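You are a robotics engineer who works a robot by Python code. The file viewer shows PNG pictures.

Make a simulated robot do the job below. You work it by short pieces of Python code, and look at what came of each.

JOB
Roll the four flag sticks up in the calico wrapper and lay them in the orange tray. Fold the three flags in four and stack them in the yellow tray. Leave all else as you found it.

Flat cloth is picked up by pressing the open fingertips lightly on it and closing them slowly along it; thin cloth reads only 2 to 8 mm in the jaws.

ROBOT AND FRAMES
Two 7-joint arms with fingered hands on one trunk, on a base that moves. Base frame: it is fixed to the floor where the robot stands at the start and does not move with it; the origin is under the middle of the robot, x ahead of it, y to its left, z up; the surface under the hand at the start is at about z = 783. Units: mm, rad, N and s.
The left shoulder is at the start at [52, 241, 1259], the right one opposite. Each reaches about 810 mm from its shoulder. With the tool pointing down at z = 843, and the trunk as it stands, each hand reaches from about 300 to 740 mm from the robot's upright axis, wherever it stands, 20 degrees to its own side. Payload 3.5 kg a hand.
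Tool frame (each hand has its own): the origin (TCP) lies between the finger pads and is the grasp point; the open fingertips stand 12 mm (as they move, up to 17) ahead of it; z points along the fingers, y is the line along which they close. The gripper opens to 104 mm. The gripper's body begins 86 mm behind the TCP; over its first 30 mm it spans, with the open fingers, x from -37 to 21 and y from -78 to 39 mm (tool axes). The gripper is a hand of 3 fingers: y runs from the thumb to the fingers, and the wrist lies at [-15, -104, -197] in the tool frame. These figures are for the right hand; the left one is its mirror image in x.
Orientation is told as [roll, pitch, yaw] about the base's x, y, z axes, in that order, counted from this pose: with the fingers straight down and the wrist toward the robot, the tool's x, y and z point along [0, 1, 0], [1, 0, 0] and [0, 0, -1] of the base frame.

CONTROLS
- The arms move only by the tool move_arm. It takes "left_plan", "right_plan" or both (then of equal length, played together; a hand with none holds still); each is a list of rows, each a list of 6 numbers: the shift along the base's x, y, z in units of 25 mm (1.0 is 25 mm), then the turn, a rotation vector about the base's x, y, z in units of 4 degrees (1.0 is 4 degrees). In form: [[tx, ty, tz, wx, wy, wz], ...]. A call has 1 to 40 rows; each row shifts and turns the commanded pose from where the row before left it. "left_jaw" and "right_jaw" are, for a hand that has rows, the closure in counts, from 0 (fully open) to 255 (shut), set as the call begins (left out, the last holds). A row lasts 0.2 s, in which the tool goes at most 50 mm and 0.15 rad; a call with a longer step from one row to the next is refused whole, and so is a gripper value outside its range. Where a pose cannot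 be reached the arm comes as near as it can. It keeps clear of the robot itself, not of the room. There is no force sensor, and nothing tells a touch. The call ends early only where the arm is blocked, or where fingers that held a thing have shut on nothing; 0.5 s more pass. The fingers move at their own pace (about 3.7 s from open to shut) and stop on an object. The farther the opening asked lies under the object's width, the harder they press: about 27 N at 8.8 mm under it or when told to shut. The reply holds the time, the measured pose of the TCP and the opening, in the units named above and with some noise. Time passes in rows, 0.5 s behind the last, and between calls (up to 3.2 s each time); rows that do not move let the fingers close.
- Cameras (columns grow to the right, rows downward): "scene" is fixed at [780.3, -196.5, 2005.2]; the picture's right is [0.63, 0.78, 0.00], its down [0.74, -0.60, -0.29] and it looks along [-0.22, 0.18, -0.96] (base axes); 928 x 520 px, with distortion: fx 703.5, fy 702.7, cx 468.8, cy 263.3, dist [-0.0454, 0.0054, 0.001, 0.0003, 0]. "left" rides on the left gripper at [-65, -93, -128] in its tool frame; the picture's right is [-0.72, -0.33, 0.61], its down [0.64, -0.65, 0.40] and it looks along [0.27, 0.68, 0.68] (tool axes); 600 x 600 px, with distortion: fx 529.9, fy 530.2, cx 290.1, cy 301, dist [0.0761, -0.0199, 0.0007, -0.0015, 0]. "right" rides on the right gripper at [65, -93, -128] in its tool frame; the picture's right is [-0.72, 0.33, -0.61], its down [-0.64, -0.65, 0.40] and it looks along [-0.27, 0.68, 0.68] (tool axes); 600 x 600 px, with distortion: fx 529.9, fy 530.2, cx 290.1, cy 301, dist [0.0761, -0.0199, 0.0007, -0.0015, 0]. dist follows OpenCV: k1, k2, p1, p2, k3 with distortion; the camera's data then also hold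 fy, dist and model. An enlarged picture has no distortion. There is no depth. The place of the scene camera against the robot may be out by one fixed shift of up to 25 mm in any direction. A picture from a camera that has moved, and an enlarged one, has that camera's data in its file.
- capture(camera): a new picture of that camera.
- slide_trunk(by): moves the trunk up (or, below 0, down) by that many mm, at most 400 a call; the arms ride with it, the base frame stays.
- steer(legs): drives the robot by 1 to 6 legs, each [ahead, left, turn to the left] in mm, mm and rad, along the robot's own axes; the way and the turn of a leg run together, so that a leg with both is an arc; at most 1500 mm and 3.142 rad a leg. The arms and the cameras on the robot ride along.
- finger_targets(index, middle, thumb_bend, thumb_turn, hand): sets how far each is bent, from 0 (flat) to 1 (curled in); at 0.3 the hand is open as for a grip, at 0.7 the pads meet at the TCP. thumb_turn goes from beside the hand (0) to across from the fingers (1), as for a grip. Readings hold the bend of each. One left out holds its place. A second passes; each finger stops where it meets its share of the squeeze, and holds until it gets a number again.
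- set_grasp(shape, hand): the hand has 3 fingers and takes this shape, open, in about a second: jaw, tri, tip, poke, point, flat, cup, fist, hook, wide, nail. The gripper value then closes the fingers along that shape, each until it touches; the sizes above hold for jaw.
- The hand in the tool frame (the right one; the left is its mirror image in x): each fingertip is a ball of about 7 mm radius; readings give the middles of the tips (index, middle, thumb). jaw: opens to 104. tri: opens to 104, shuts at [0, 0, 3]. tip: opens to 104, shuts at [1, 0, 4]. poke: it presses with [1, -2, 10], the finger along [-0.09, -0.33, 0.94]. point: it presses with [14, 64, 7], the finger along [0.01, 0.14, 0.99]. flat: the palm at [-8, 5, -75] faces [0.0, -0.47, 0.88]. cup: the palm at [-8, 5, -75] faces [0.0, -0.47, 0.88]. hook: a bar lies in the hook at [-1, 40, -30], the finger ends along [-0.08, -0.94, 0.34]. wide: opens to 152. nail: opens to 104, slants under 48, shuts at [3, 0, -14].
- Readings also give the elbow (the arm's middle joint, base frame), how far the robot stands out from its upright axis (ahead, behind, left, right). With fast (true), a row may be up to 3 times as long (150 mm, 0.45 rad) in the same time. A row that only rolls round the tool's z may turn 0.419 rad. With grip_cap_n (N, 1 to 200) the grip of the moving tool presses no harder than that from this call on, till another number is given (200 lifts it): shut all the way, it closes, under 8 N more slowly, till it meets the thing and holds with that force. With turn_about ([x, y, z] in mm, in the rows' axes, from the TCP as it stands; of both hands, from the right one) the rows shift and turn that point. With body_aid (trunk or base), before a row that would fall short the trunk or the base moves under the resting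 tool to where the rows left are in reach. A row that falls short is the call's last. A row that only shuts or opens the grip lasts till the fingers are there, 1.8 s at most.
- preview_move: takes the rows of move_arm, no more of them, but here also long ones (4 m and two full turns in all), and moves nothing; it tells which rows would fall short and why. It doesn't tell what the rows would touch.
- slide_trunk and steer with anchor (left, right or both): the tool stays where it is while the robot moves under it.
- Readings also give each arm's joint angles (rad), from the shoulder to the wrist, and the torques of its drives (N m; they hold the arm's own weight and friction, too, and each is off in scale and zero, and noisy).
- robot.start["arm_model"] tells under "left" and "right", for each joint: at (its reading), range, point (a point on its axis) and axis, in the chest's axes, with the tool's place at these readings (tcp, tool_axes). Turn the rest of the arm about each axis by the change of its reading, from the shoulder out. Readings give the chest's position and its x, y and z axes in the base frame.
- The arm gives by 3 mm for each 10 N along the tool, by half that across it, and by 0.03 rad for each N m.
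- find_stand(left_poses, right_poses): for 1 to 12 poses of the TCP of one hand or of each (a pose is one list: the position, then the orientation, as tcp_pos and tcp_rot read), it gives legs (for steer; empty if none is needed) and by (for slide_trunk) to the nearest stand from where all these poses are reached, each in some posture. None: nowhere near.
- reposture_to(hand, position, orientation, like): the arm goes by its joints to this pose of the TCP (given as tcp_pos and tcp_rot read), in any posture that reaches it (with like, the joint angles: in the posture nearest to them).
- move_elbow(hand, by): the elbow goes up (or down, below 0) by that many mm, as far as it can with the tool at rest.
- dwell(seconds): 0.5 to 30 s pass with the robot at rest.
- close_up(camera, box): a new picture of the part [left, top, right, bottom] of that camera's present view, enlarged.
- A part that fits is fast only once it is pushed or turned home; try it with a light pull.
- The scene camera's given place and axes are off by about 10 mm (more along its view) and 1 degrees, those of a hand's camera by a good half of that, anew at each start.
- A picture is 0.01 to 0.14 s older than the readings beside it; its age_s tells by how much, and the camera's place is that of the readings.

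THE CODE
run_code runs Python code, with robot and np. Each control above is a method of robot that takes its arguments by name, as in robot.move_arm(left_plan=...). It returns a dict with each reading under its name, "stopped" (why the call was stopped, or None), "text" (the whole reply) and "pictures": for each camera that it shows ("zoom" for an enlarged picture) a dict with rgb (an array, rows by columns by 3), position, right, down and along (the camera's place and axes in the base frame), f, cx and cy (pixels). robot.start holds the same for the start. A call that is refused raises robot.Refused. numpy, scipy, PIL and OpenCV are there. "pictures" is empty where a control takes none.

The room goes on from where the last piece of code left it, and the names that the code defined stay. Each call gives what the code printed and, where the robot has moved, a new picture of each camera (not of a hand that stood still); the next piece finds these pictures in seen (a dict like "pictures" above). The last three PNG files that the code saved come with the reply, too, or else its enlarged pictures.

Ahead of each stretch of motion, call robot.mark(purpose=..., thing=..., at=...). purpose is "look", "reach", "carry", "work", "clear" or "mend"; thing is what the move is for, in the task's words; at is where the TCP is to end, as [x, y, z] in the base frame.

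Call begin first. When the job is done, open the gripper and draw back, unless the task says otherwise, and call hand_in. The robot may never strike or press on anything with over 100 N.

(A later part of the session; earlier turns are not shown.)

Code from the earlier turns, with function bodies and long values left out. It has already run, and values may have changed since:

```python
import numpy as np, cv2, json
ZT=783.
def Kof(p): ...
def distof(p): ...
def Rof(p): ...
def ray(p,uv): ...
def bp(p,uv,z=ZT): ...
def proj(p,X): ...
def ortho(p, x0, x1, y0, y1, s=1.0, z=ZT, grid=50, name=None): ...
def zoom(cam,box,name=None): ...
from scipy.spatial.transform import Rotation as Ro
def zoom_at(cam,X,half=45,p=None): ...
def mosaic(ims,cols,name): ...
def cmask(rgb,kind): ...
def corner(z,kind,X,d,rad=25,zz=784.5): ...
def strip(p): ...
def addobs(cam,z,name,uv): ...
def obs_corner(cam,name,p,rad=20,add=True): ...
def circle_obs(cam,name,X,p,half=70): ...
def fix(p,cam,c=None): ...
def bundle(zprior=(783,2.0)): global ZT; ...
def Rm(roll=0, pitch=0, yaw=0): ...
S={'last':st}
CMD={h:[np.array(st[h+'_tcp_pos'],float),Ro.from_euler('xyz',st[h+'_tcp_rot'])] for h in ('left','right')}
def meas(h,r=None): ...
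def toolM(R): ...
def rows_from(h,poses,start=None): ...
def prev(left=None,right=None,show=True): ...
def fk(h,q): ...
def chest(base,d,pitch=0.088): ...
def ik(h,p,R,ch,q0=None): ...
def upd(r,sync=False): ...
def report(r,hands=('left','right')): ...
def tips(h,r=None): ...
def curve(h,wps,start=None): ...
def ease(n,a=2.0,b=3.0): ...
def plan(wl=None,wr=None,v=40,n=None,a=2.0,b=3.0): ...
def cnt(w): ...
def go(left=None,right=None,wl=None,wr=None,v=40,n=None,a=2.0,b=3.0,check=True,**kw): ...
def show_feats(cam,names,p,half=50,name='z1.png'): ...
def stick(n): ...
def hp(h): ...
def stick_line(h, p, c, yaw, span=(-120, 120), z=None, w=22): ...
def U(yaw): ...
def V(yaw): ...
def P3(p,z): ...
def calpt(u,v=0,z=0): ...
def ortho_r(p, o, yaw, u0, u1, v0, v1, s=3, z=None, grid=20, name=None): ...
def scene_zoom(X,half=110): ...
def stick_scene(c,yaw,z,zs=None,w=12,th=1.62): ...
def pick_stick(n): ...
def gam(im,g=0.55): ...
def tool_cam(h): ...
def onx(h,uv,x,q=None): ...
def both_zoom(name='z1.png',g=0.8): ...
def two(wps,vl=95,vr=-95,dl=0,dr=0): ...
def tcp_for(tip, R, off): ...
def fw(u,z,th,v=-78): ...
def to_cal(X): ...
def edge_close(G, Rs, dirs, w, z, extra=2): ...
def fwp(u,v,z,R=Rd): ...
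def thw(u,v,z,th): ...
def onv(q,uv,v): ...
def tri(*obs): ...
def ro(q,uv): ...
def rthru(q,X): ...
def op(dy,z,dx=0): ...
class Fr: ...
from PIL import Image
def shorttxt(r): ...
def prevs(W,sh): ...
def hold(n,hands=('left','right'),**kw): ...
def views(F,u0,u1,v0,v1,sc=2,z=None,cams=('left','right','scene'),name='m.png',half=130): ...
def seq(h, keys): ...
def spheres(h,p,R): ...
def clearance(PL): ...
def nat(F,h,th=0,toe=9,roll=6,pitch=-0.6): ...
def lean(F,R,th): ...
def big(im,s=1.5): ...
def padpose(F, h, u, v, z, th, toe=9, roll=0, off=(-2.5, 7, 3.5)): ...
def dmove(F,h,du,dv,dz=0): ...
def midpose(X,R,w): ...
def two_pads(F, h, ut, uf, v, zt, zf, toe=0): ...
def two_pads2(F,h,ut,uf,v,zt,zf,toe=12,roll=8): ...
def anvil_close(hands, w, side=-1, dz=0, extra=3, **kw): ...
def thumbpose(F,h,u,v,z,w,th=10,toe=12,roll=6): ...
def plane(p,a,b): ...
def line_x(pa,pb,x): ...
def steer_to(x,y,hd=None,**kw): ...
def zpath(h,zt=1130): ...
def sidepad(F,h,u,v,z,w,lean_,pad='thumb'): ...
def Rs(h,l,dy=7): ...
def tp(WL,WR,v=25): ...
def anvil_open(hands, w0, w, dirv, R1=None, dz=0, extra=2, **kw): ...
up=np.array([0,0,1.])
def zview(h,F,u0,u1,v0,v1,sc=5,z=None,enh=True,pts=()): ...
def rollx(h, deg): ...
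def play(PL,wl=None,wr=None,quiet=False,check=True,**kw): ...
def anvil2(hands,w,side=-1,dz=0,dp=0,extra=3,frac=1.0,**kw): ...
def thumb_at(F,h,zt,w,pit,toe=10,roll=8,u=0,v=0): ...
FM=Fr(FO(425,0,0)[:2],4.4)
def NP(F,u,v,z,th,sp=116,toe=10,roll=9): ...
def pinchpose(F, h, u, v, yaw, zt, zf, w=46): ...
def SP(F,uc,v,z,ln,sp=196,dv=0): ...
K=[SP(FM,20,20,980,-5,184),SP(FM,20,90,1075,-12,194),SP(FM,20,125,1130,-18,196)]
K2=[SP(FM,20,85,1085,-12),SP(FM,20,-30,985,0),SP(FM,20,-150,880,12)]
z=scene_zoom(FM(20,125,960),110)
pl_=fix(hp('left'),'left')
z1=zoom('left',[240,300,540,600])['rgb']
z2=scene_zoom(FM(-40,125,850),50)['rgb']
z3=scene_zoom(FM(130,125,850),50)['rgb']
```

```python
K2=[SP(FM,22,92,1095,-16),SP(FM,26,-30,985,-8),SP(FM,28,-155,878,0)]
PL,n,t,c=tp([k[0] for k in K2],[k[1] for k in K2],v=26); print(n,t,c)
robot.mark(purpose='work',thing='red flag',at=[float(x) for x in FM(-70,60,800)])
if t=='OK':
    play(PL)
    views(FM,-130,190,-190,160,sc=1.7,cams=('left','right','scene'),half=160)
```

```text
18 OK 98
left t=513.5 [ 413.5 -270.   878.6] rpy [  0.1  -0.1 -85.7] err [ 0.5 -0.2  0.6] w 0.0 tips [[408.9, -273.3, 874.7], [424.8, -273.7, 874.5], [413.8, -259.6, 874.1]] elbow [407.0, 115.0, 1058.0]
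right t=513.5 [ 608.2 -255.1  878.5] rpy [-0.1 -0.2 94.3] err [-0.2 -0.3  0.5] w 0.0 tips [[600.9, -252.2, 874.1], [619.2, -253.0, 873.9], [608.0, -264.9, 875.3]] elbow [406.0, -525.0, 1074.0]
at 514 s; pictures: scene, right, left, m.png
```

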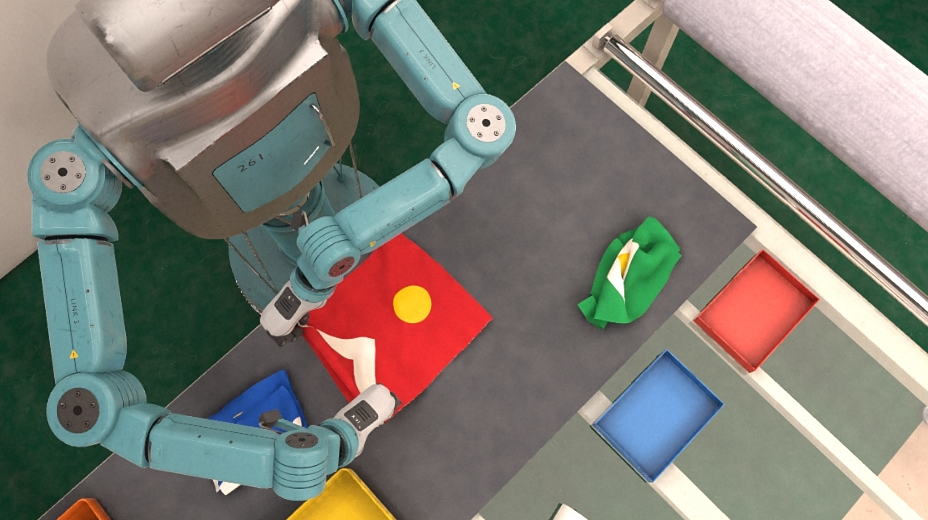

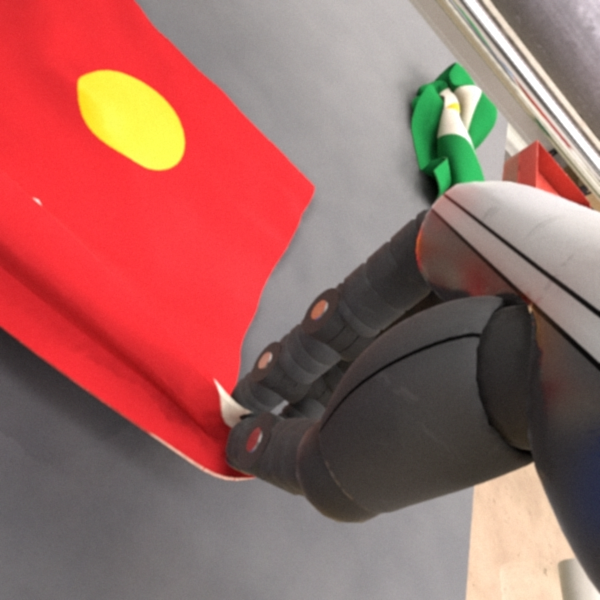

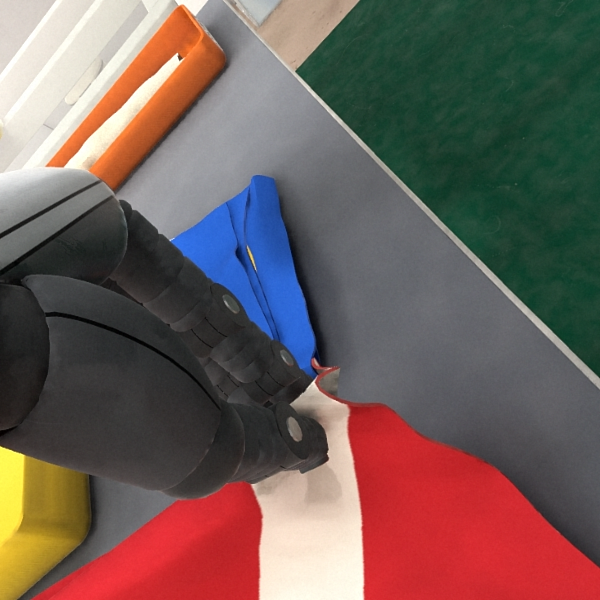

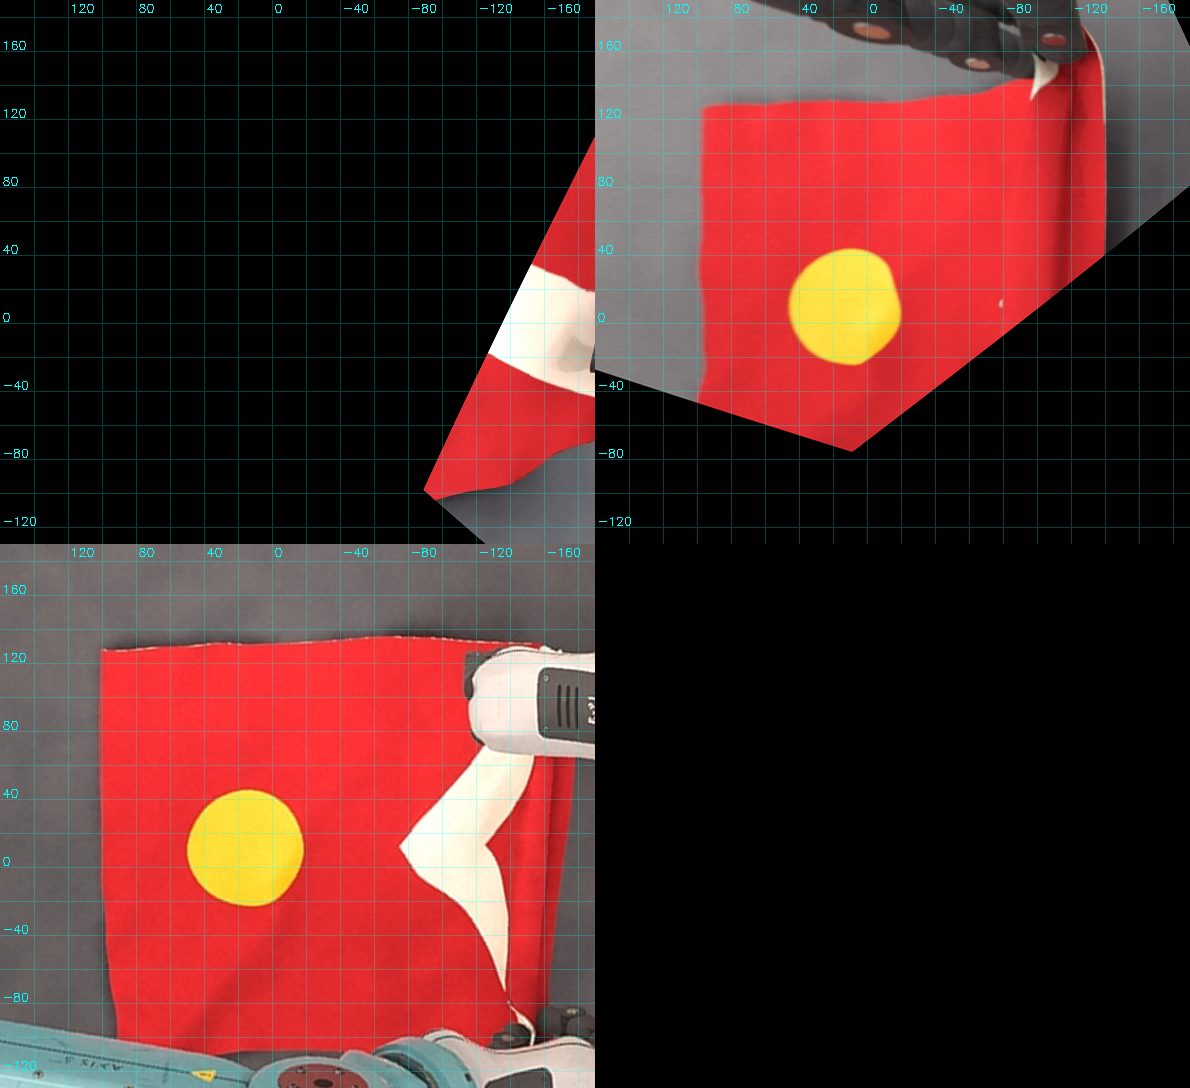

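```python
K3=[SP(FM,20,-100,ZT+116,3),SP(FM,11,-50,ZT+106,8),SP(FM,3,7,ZT+62,12),SP(FM,0,47,ZT+30,15)]
PL,n,t,c=tp([k[0] for k in K3],[k[1] for k in K3],v=20); print(n,t,c)
if t=='OK':
    play(PL)
    views(FM,-140,170,-130,150,sc=2,cams=('left','right','scene'),half=130)
```

```text
15 OK 98
left t=516.9 [370.4 -70.7 814. ] rpy [ -0.2 -14.8 -85.4] err [ 0.8 -0.1  0.6] w 0.0 tips [[365.9, -74.9, 811.0], [381.8, -75.2, 811.2], [370.8, -61.7, 807.0]] elbow [274.0, 338.0, 1028.0]
right t=516.9 [564.6 -55.5 814.2] rpy [-0.1 14.7 94.4] err [-0.4  0.   0.8] w 0.0 tips [[557.4, -53.9, 809.1], [575.7, -54.5, 809.4], [564.5, -65.8, 813.6]] elbow [443.0, -345.0, 1067.0]
at 517 s; pictures: scene, right, left, m.png
```

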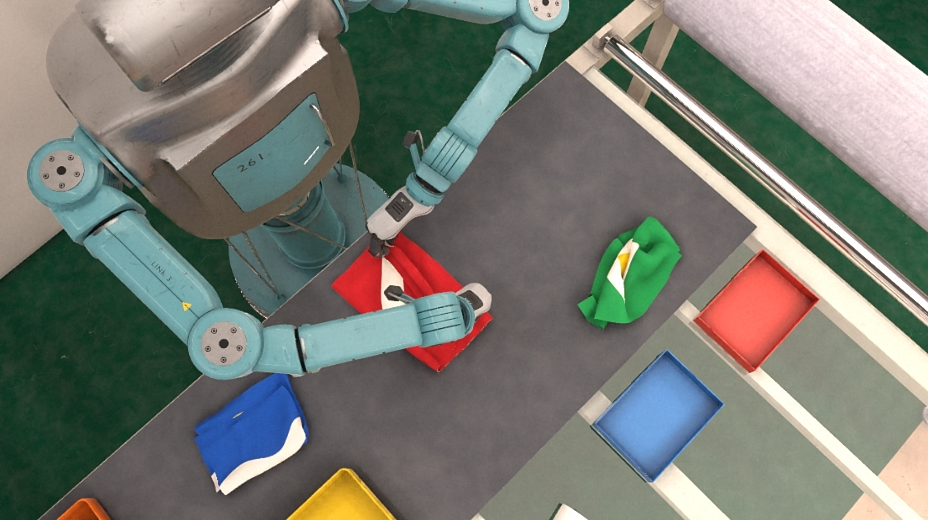

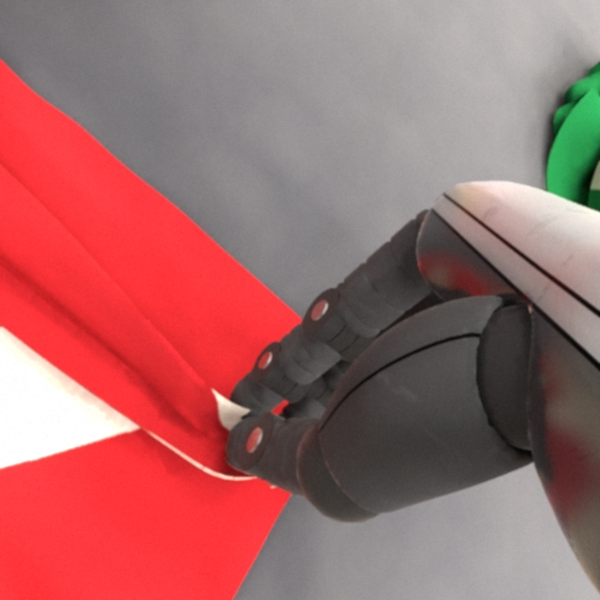

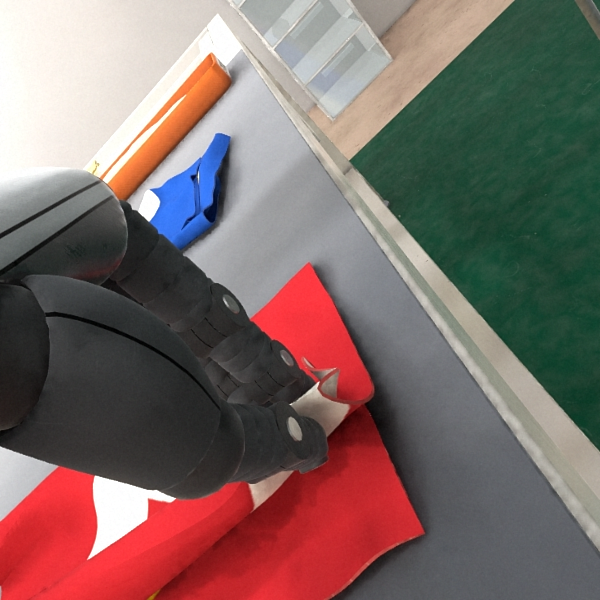

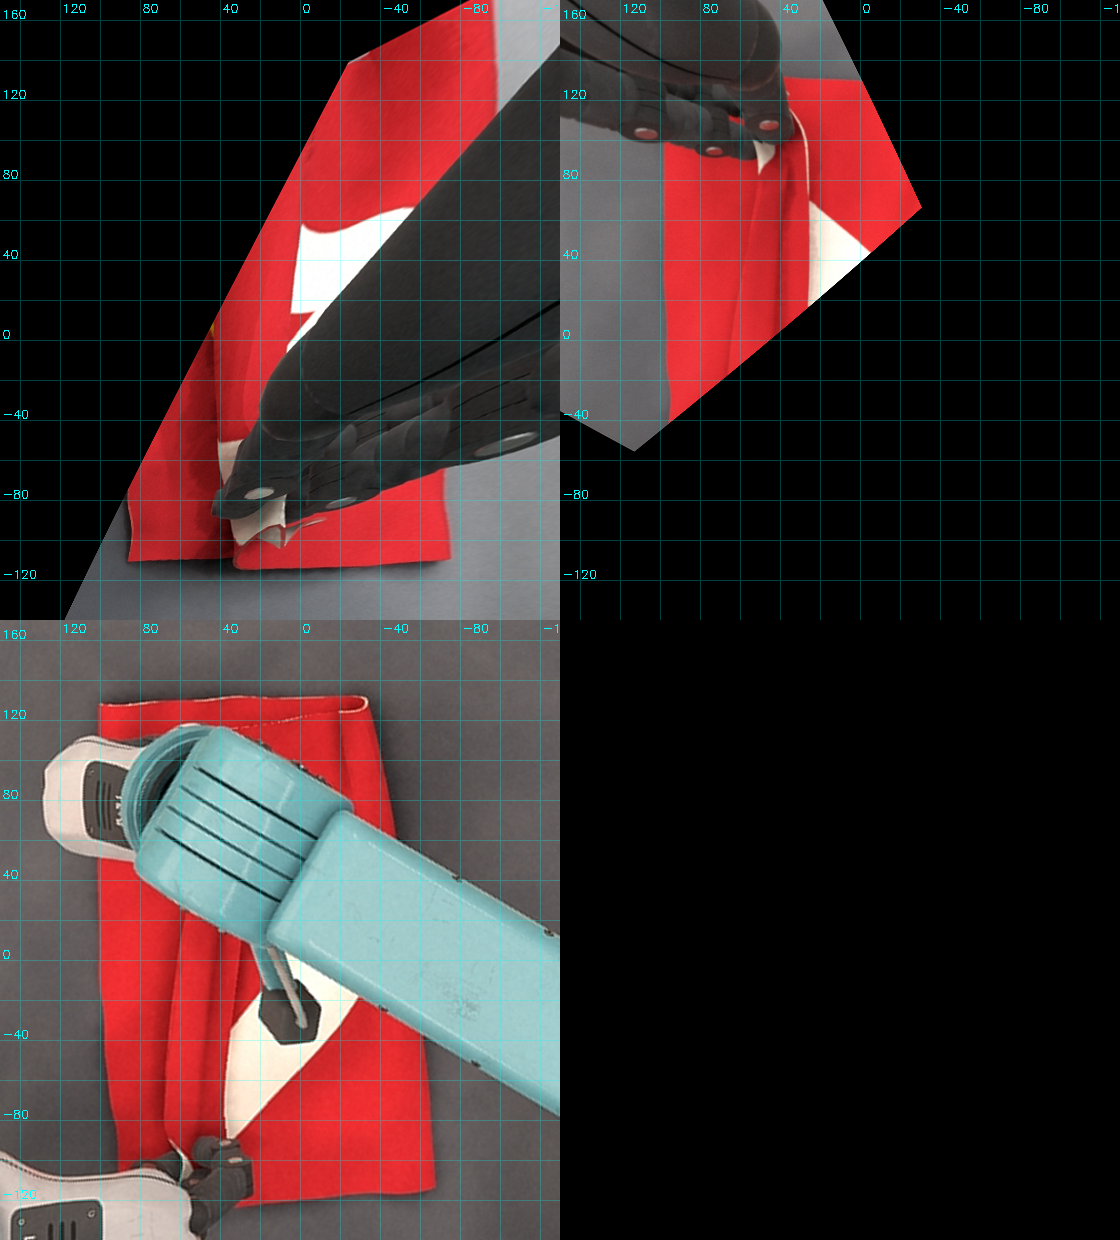

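```python
k1=SP(FM,0,55,ZT+17,12,dv=5); k2=SP(FM,0,72,ZT+20,-4,dv=5); k3=SP(FM,0,95,ZT+21,-10,dv=5)
play({'left':seq('left',[(3,*k1[0])]),'right':seq('right',[(3,*k1[1])])},quiet=True)
play({'left':seq('left',[(6,*k2[0]),(3,*k3[0])]),'right':seq('right',[(6,*k2[1]),(3,*k3[1])])},wl=36,wr=36)
views(FM,-140,170,-130,150,sc=2,cams=('left','right','scene'),half=130)
```

```text
left t=520.3 [365.7 -25.9 804.5] rpy [ -0.2  10.1 -85.4] err [-0.4 -0.7  0.1] w 36.2 tips [[361.5, -50.0, 796.2], [379.1, -48.8, 796.3], [363.5, 0.5, 805.6]] elbow [314.0, 315.0, 1048.0]
right t=520.3 [561.4  -5.6 804.8] rpy [  0.3 -10.   94.3] err [ 0.3 -0.4  0.4] w 35.0 tips [[553.6, 19.2, 804.7], [570.2, 20.9, 805.1], [563.8, -30.7, 796.9]] elbow [427.0, -368.0, 1014.0]
at 520 s; pictures: scene, right, left, m.png
```

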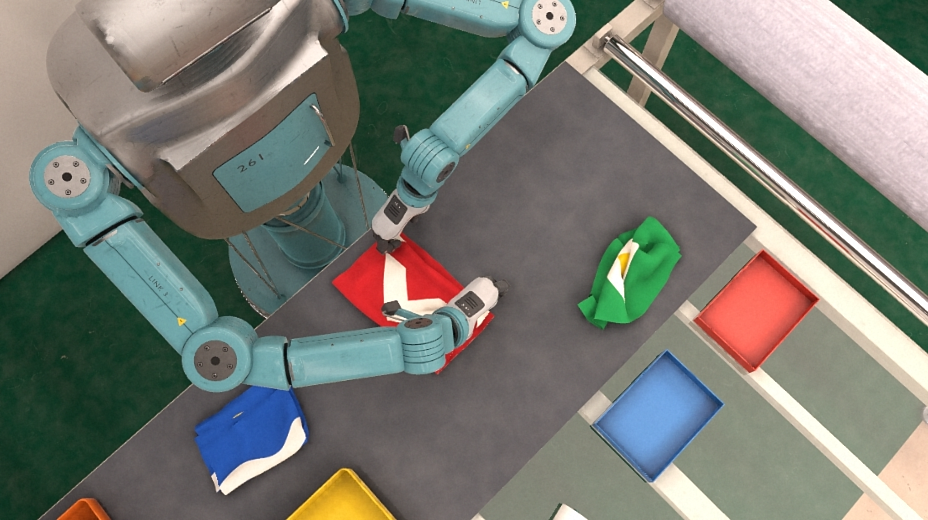

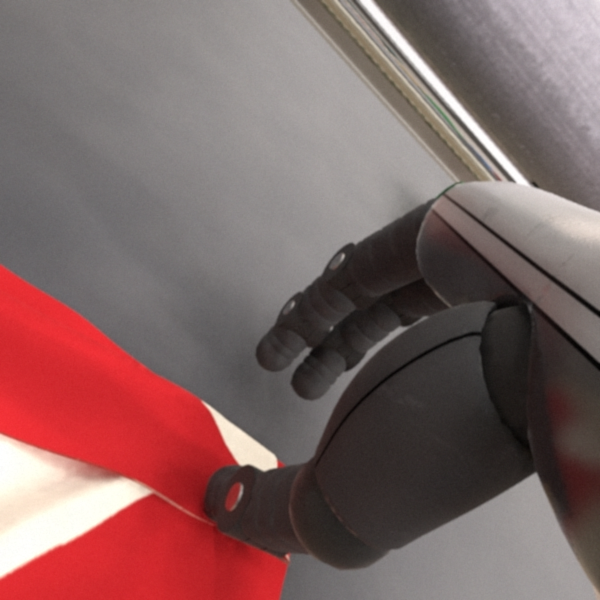

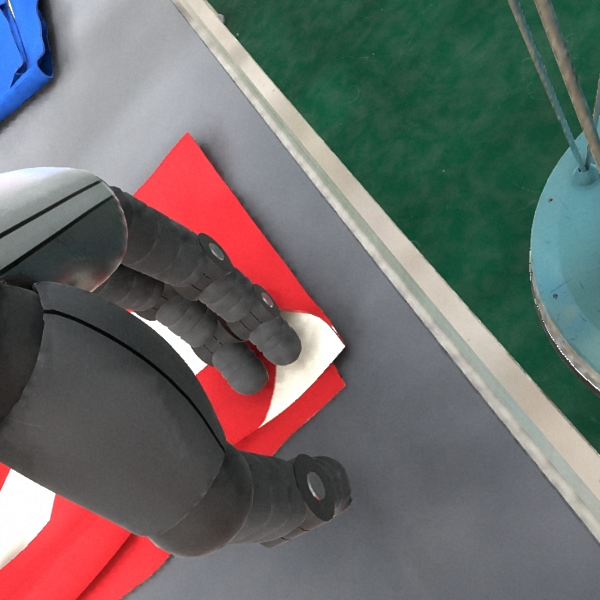

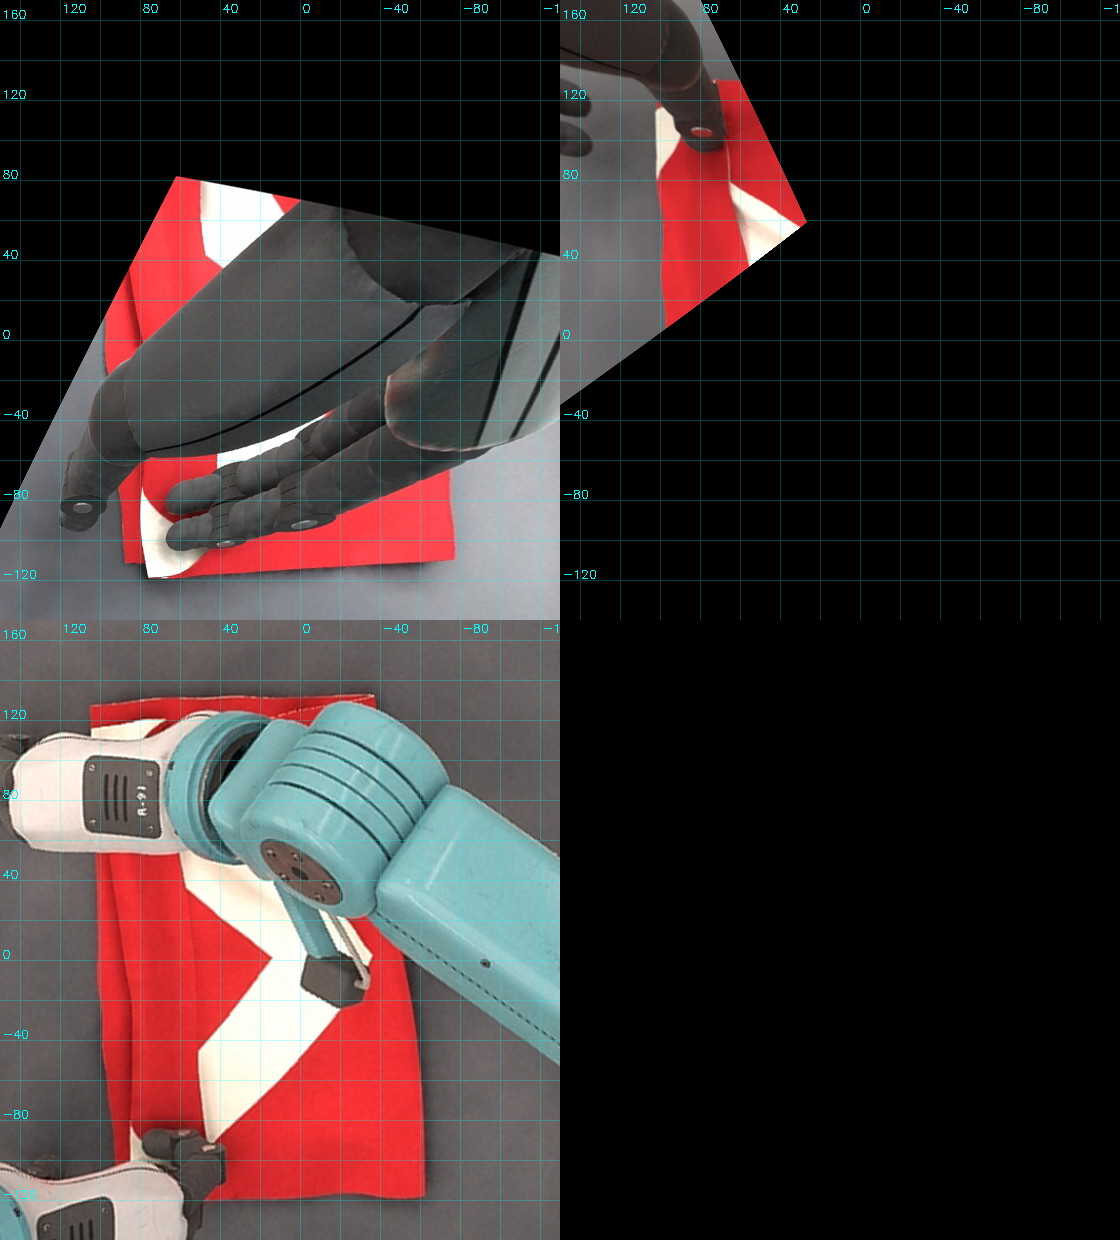

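```python
robot.mark(purpose='work',thing='red flag',at=[float(x) for x in FM(-70,75,794)])
def SS(h,u,v,z,ln=0,dy=0,F=None):
    F=F or FM; return (F(u,v,z),Ro.from_rotvec([0,0,np.radians(dy)])*F.side(h,ln,0))
A={'left':seq('left',[(2,*SS('left',-92,85,ZT+42,-4)),(3,*SS('left',-70,40,ZT+40)),(2,*SS('left',-70,40,ZT+20)),(2,*SS('left',-70,40,794.2,-1))]),
   'right':seq('right',[(2,*SS('right',92,90,ZT+42,-4)),(3,*SS('right',70,56,ZT+40)),(2,*SS('right',70,56,ZT+20)),(2,*SS('right',70,56,794.2,-1))])}
print(clearance(A))
play(A,wl=16,wr=16)
for h in('left','right'): print(h,np.round([FM.inv(t) for t in tips(h)],1).tolist(),S['last'][h+'_fingertips'])
```

```text
[90, 85, 72, 58, 46, 46, 46, 46, 46]
left t=522.6 [398.7 -76.1 796.7] rpy [  0.1   0.9 -85.5] err [ 0.7 -0.7  2.5] w 15.2 tips [[393.9, -91.5, 792.5], [411.1, -90.3, 793.0], [396.9, -60.4, 794.1]] elbow [325.0, 292.0, 1028.0]
right t=522.6 [536.5 -49.5 796. ] rpy [ 0.  -1.  94.3] err [ 0.1 -0.8  1.8] w 16.0 tips [[529.5, -35.4, 792.9], [545.7, -33.3, 793.0], [537.1, -65.3, 792.6]] elbow [432.0, -402.0, 1031.0]
left [[-75.3, 24.3, 792.5], [-58.1, 24.1, 793.0], [-70.0, 55.1, 794.1]] [[-6.0, 15.0, 3.9], [11.2, 15.2, 3.5], [-0.6, -15.8, 2.9]]
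right [[64.2, 69.8, 792.9], [80.5, 70.6, 793.0], [69.4, 39.3, 792.6]] [[5.9, 14.5, 3.3], [-10.4, 15.4, 3.3], [0.6, -15.9, 3.1]]
at 523 s; pictures: scene, right, left
```

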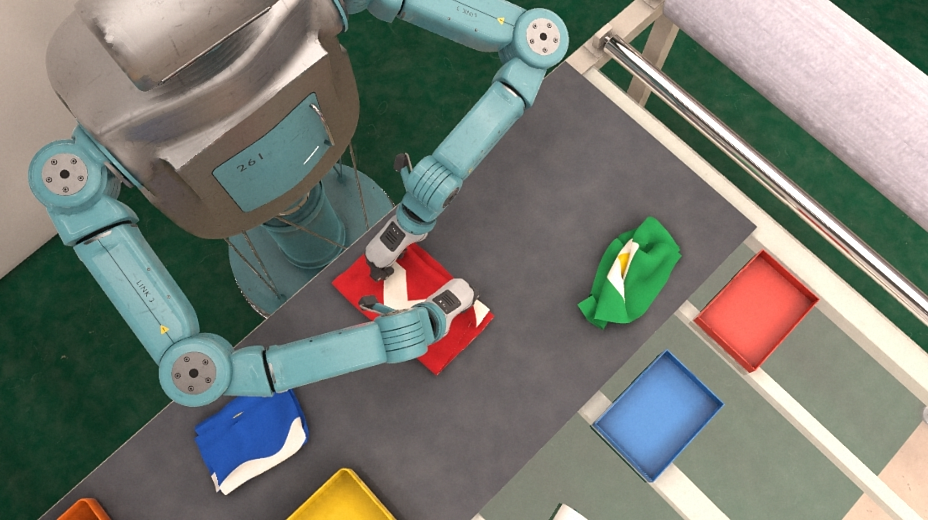

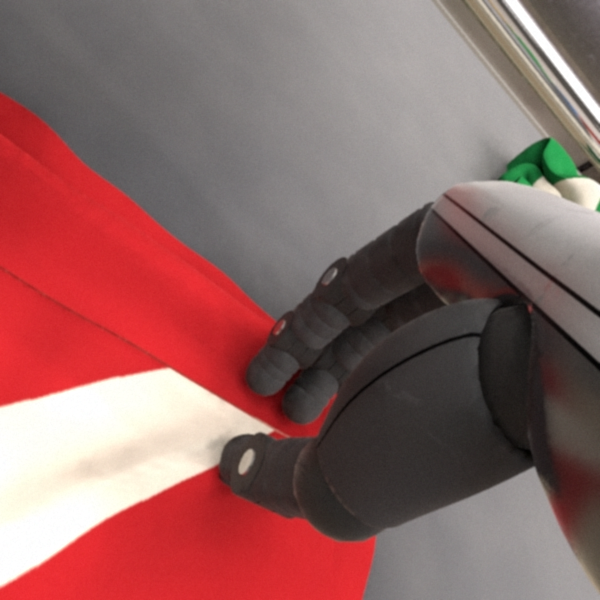

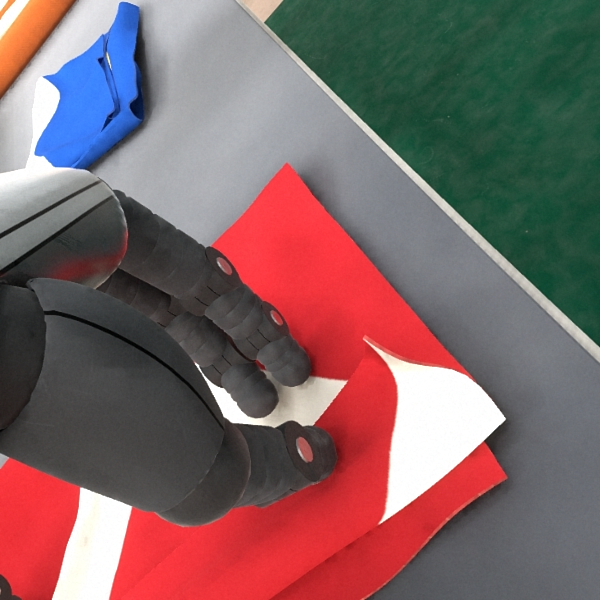

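```python
d=V(FM.y)
anvil_open(('left','right'),16,84,{'left':d,'right':d},R1={'left':FM.side('left',0.8,0),'right':FM.side('right',0.4,0)},dz=-0.3)
for h in('left','right'): print(h,np.round([FM.inv(t) for t in tips(h)],1).tolist(),S['last'][h+'_fingertips'])
views(FM,-140,170,-110,170,sc=2,cams=('left','right','scene'),half=130)
```

```text
left t=525.8 [395.8 -43.1 795.5] rpy [  0.2  -0.9 -85.5] err [ 0.4 -1.6  1.6] w 84.2 tips [[393.4, -92.4, 791.7], [410.2, -90.9, 792.4], [393.2, 5.8, 792.2]] elbow [299.0, 322.0, 1036.0]
right t=525.8 [533.9 -16.  795. ] rpy [ 0.   0.4 94.1] err [ 0.1 -1.2  1.1] w 70.0 tips [[524.7, 23.4, 790.3], [542.1, 28.2, 790.2], [536.9, -57.4, 792.5]] elbow [434.0, -366.0, 1032.0]
left [[-75.9, 23.4, 791.7], [-59.0, 23.6, 792.4], [-68.6, 121.3, 792.2]] [[-6.3, 48.9, 4.6], [10.6, 48.7, 3.9], [1.2, -49.0, 2.5]]
right [[63.9, 128.8, 790.3], [81.6, 132.2, 790.2], [69.8, 47.3, 792.5]] [[6.4, 40.0, 4.4], [-11.3, 43.5, 4.5], [0.0, -41.5, 2.8]]
at 526 s; pictures: scene, right, left, m.png
```

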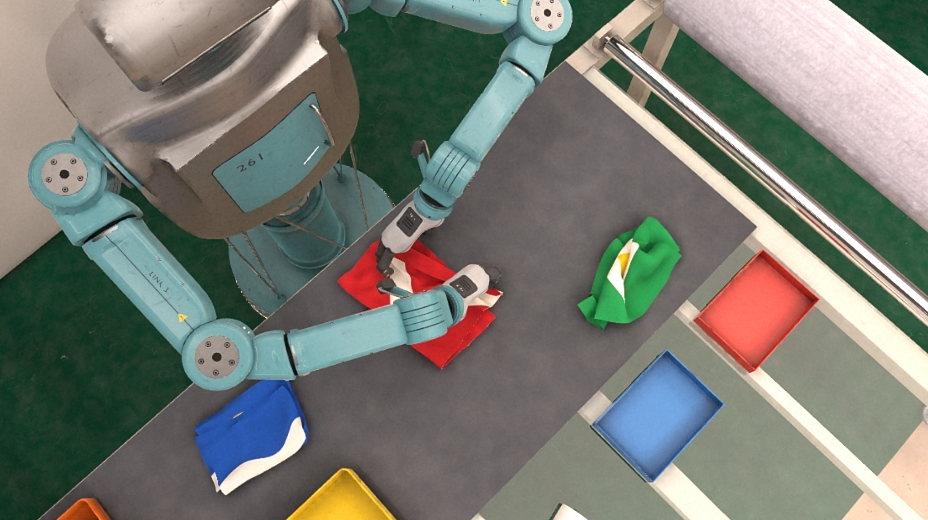

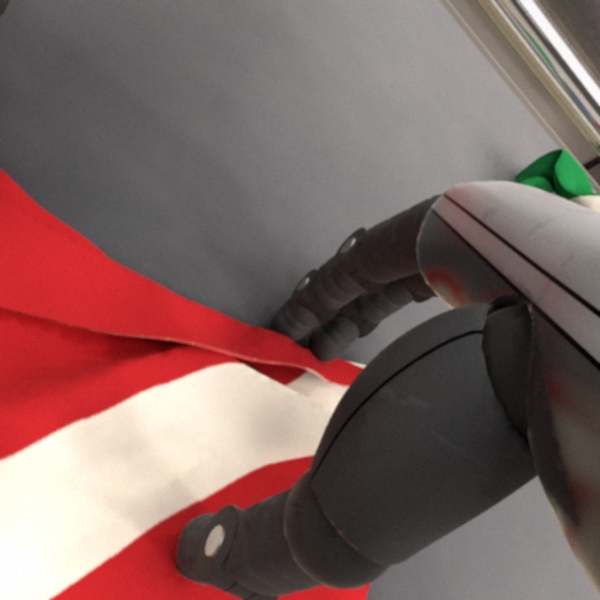

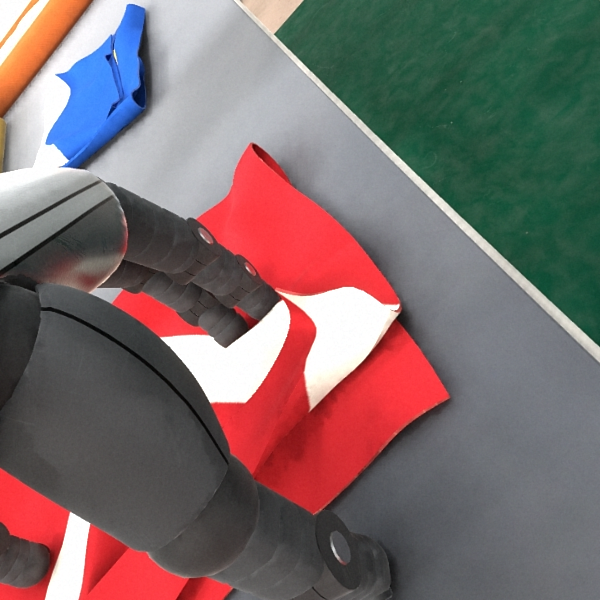

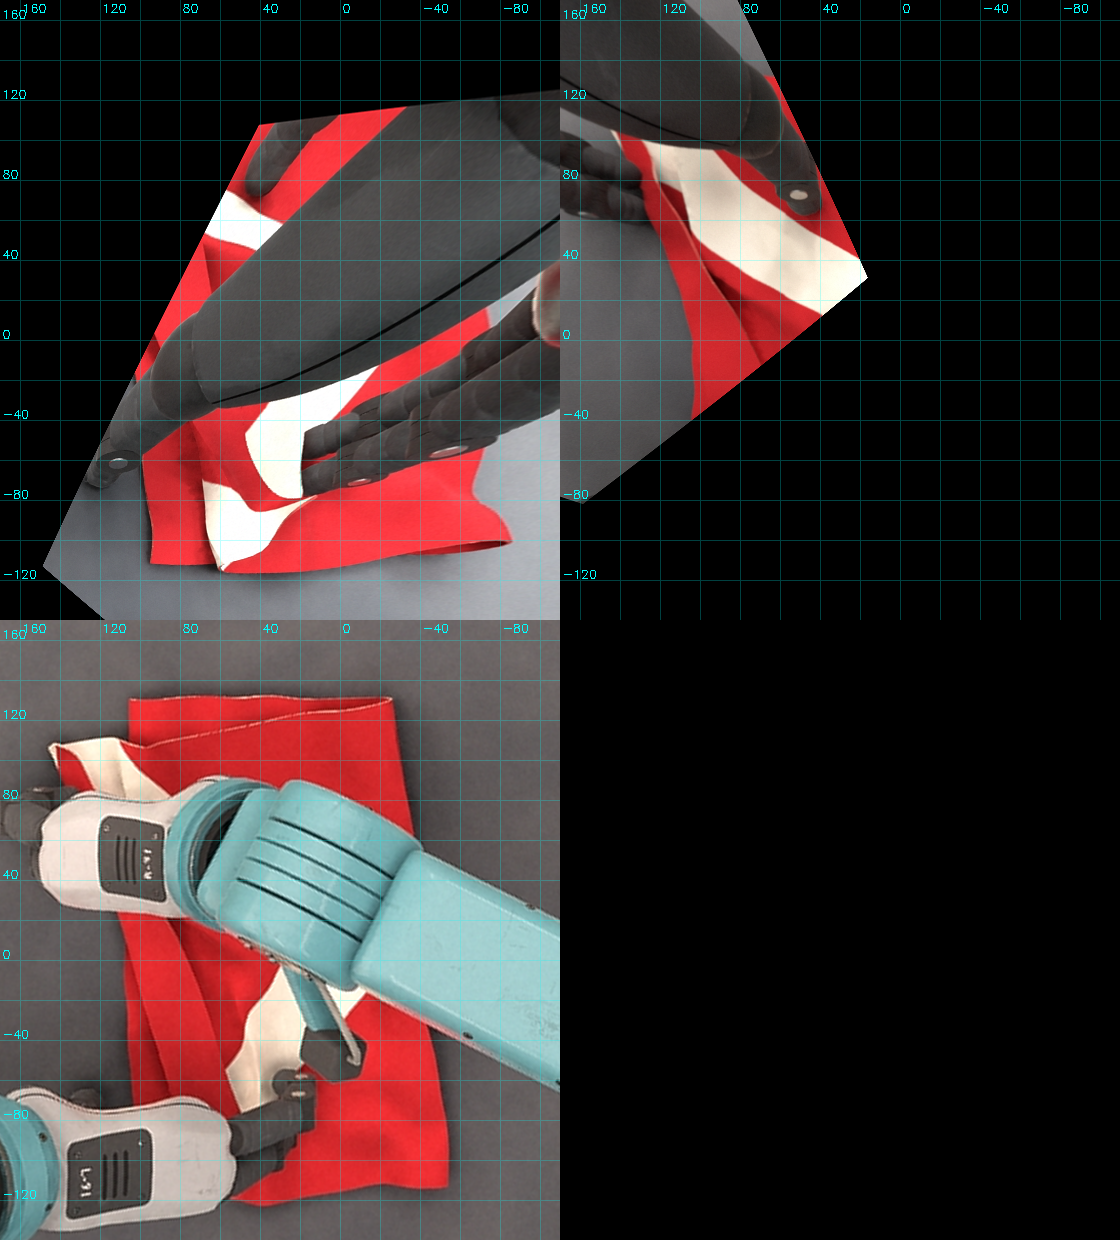

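```python
robot.mark(purpose='mend',thing='red flag',at=[float(x) for x in FM(-90,-20,795)])
WL=[SS('left',-70,76,ZT+45),SS('left',-88,40,ZT+100)]; WR=[SS('right',70,92,ZT+48),SS('right',100,-45,ZT+100,-10)]
go(WL,WR,v=30)
views(FM,-140,170,-110,170,sc=2,cams=('left','right','scene'),half=130)
```

```text
left t=528.2 [380.3 -77.7 884. ] rpy [  0.2   0.  -85.5] err [ 0.2 -0.9  0.6] w 84.2 tips [[377.9, -126.9, 879.4], [394.7, -125.4, 880.1], [377.6, -28.8, 881.5]] elbow [334.0, 302.0, 1072.0]
right t=528.2 [ 573.9 -147.9  884. ] rpy [-0.  -9.9 94.4] err [-0.1 -0.8  0.6] w 85.4 tips [[563.7, -99.5, 888.8], [581.0, -98.5, 888.6], [577.4, -196.3, 872.3]] elbow [415.0, -494.0, 1054.0]
at 528 s; pictures: scene, right, left, m.png
```

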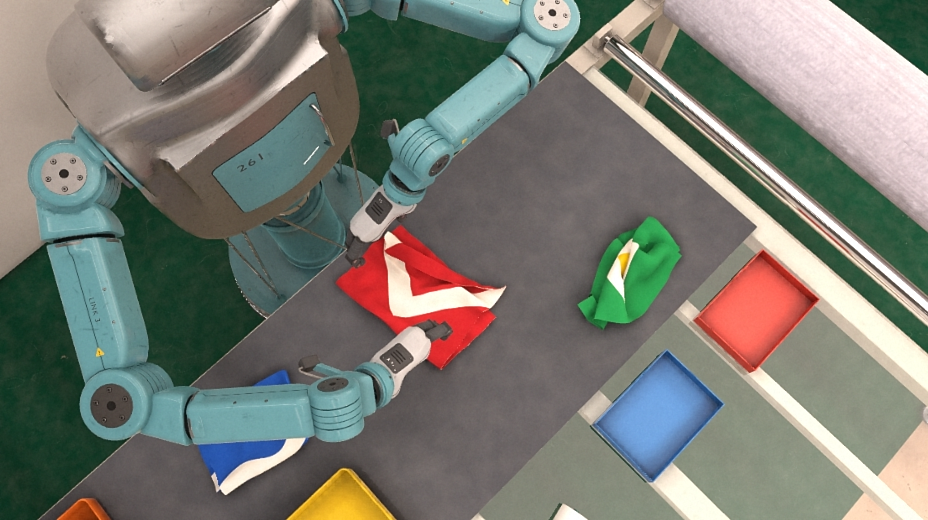

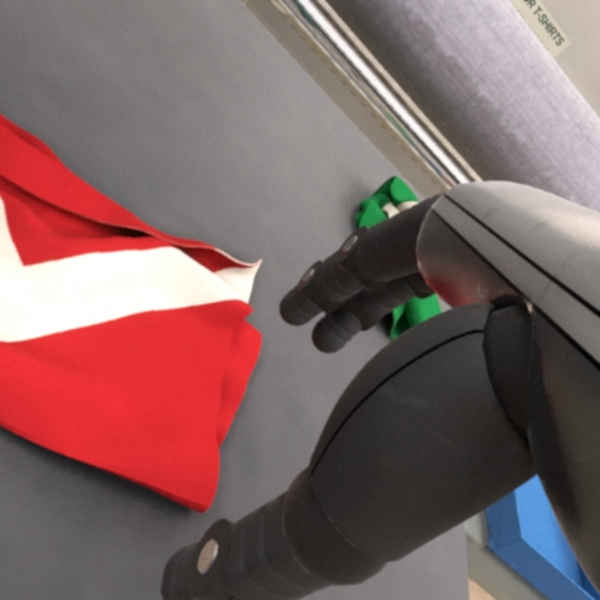

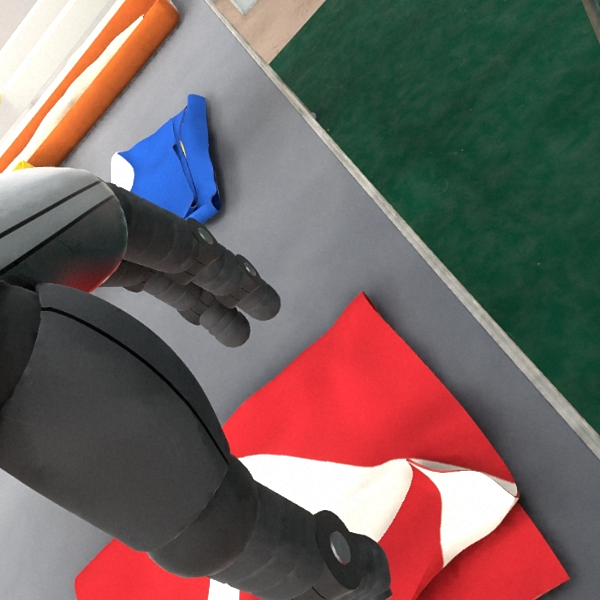

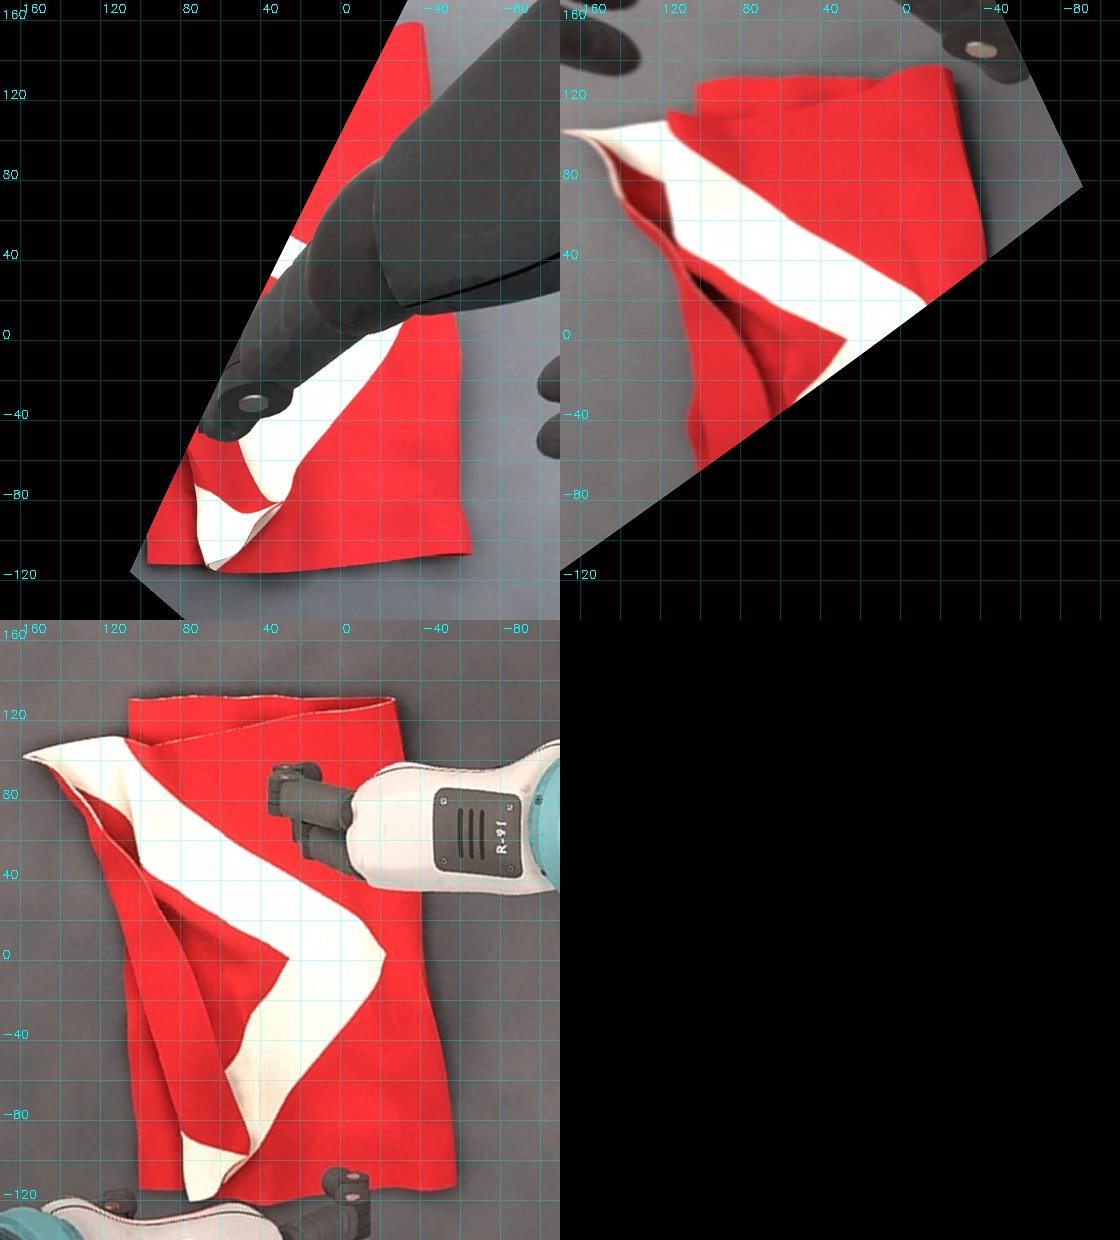

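```python
PLp=pinchpose(FM,'left',-96,-27.7,-80,790.4,790.6,42); PRp=pinchpose(FM,'right',101,5.8,100,790.4,790.6,42)
WL=[(PLp[0]+45*up,PLp[1]),PLp]; WR=[(PRp[0]+45*up,PRp[1]),PRp]
PL=plan(WL,WR,v=14); print(len(PL['left']))
play(PL,wl=42,wr=42)
for h in('left','right'): print(h,np.round([FM.inv(t) for t in tips(h)],1).tolist(),S['last'][h+'_fingertips'])
```

```text
13
left t=531.3 [ 377.6 -146.5  796.4] rpy [  0.2  -0.6 -75.8] err [ 0.3 -1.6  2.2] w 42.8 tips [[378.1, -174.6, 792.6], [395.4, -172.1, 792.4], [370.9, -118.7, 793.7]] elbow [351.0, 239.0, 1004.0]
right t=531.3 [571.  -97.6 795.8] rpy [ -0.2  -0.6 104.5] err [-0.1 -1.2  1.6] w 41.8 tips [[558.5, -72.2, 792.5], [574.5, -67.3, 792.0], [578.5, -125.8, 793.2]] elbow [432.0, -408.0, 1032.0]
left [[-97.4, -57.4, 792.6], [-80.0, -56.2, 792.4], [-100.4, -1.1, 793.7]] [[-6.4, 27.3, 4.1], [11.0, 29.1, 4.3], [0.3, -28.6, 2.4]]
right [[90.3, 30.9, 792.5], [106.6, 34.5, 792.0], [106.1, -24.1, 793.2]] [[5.7, 27.7, 3.6], [-11.0, 28.4, 4.1], [-0.2, -29.2, 2.3]]
at 531 s; pictures: scene, right, left
```

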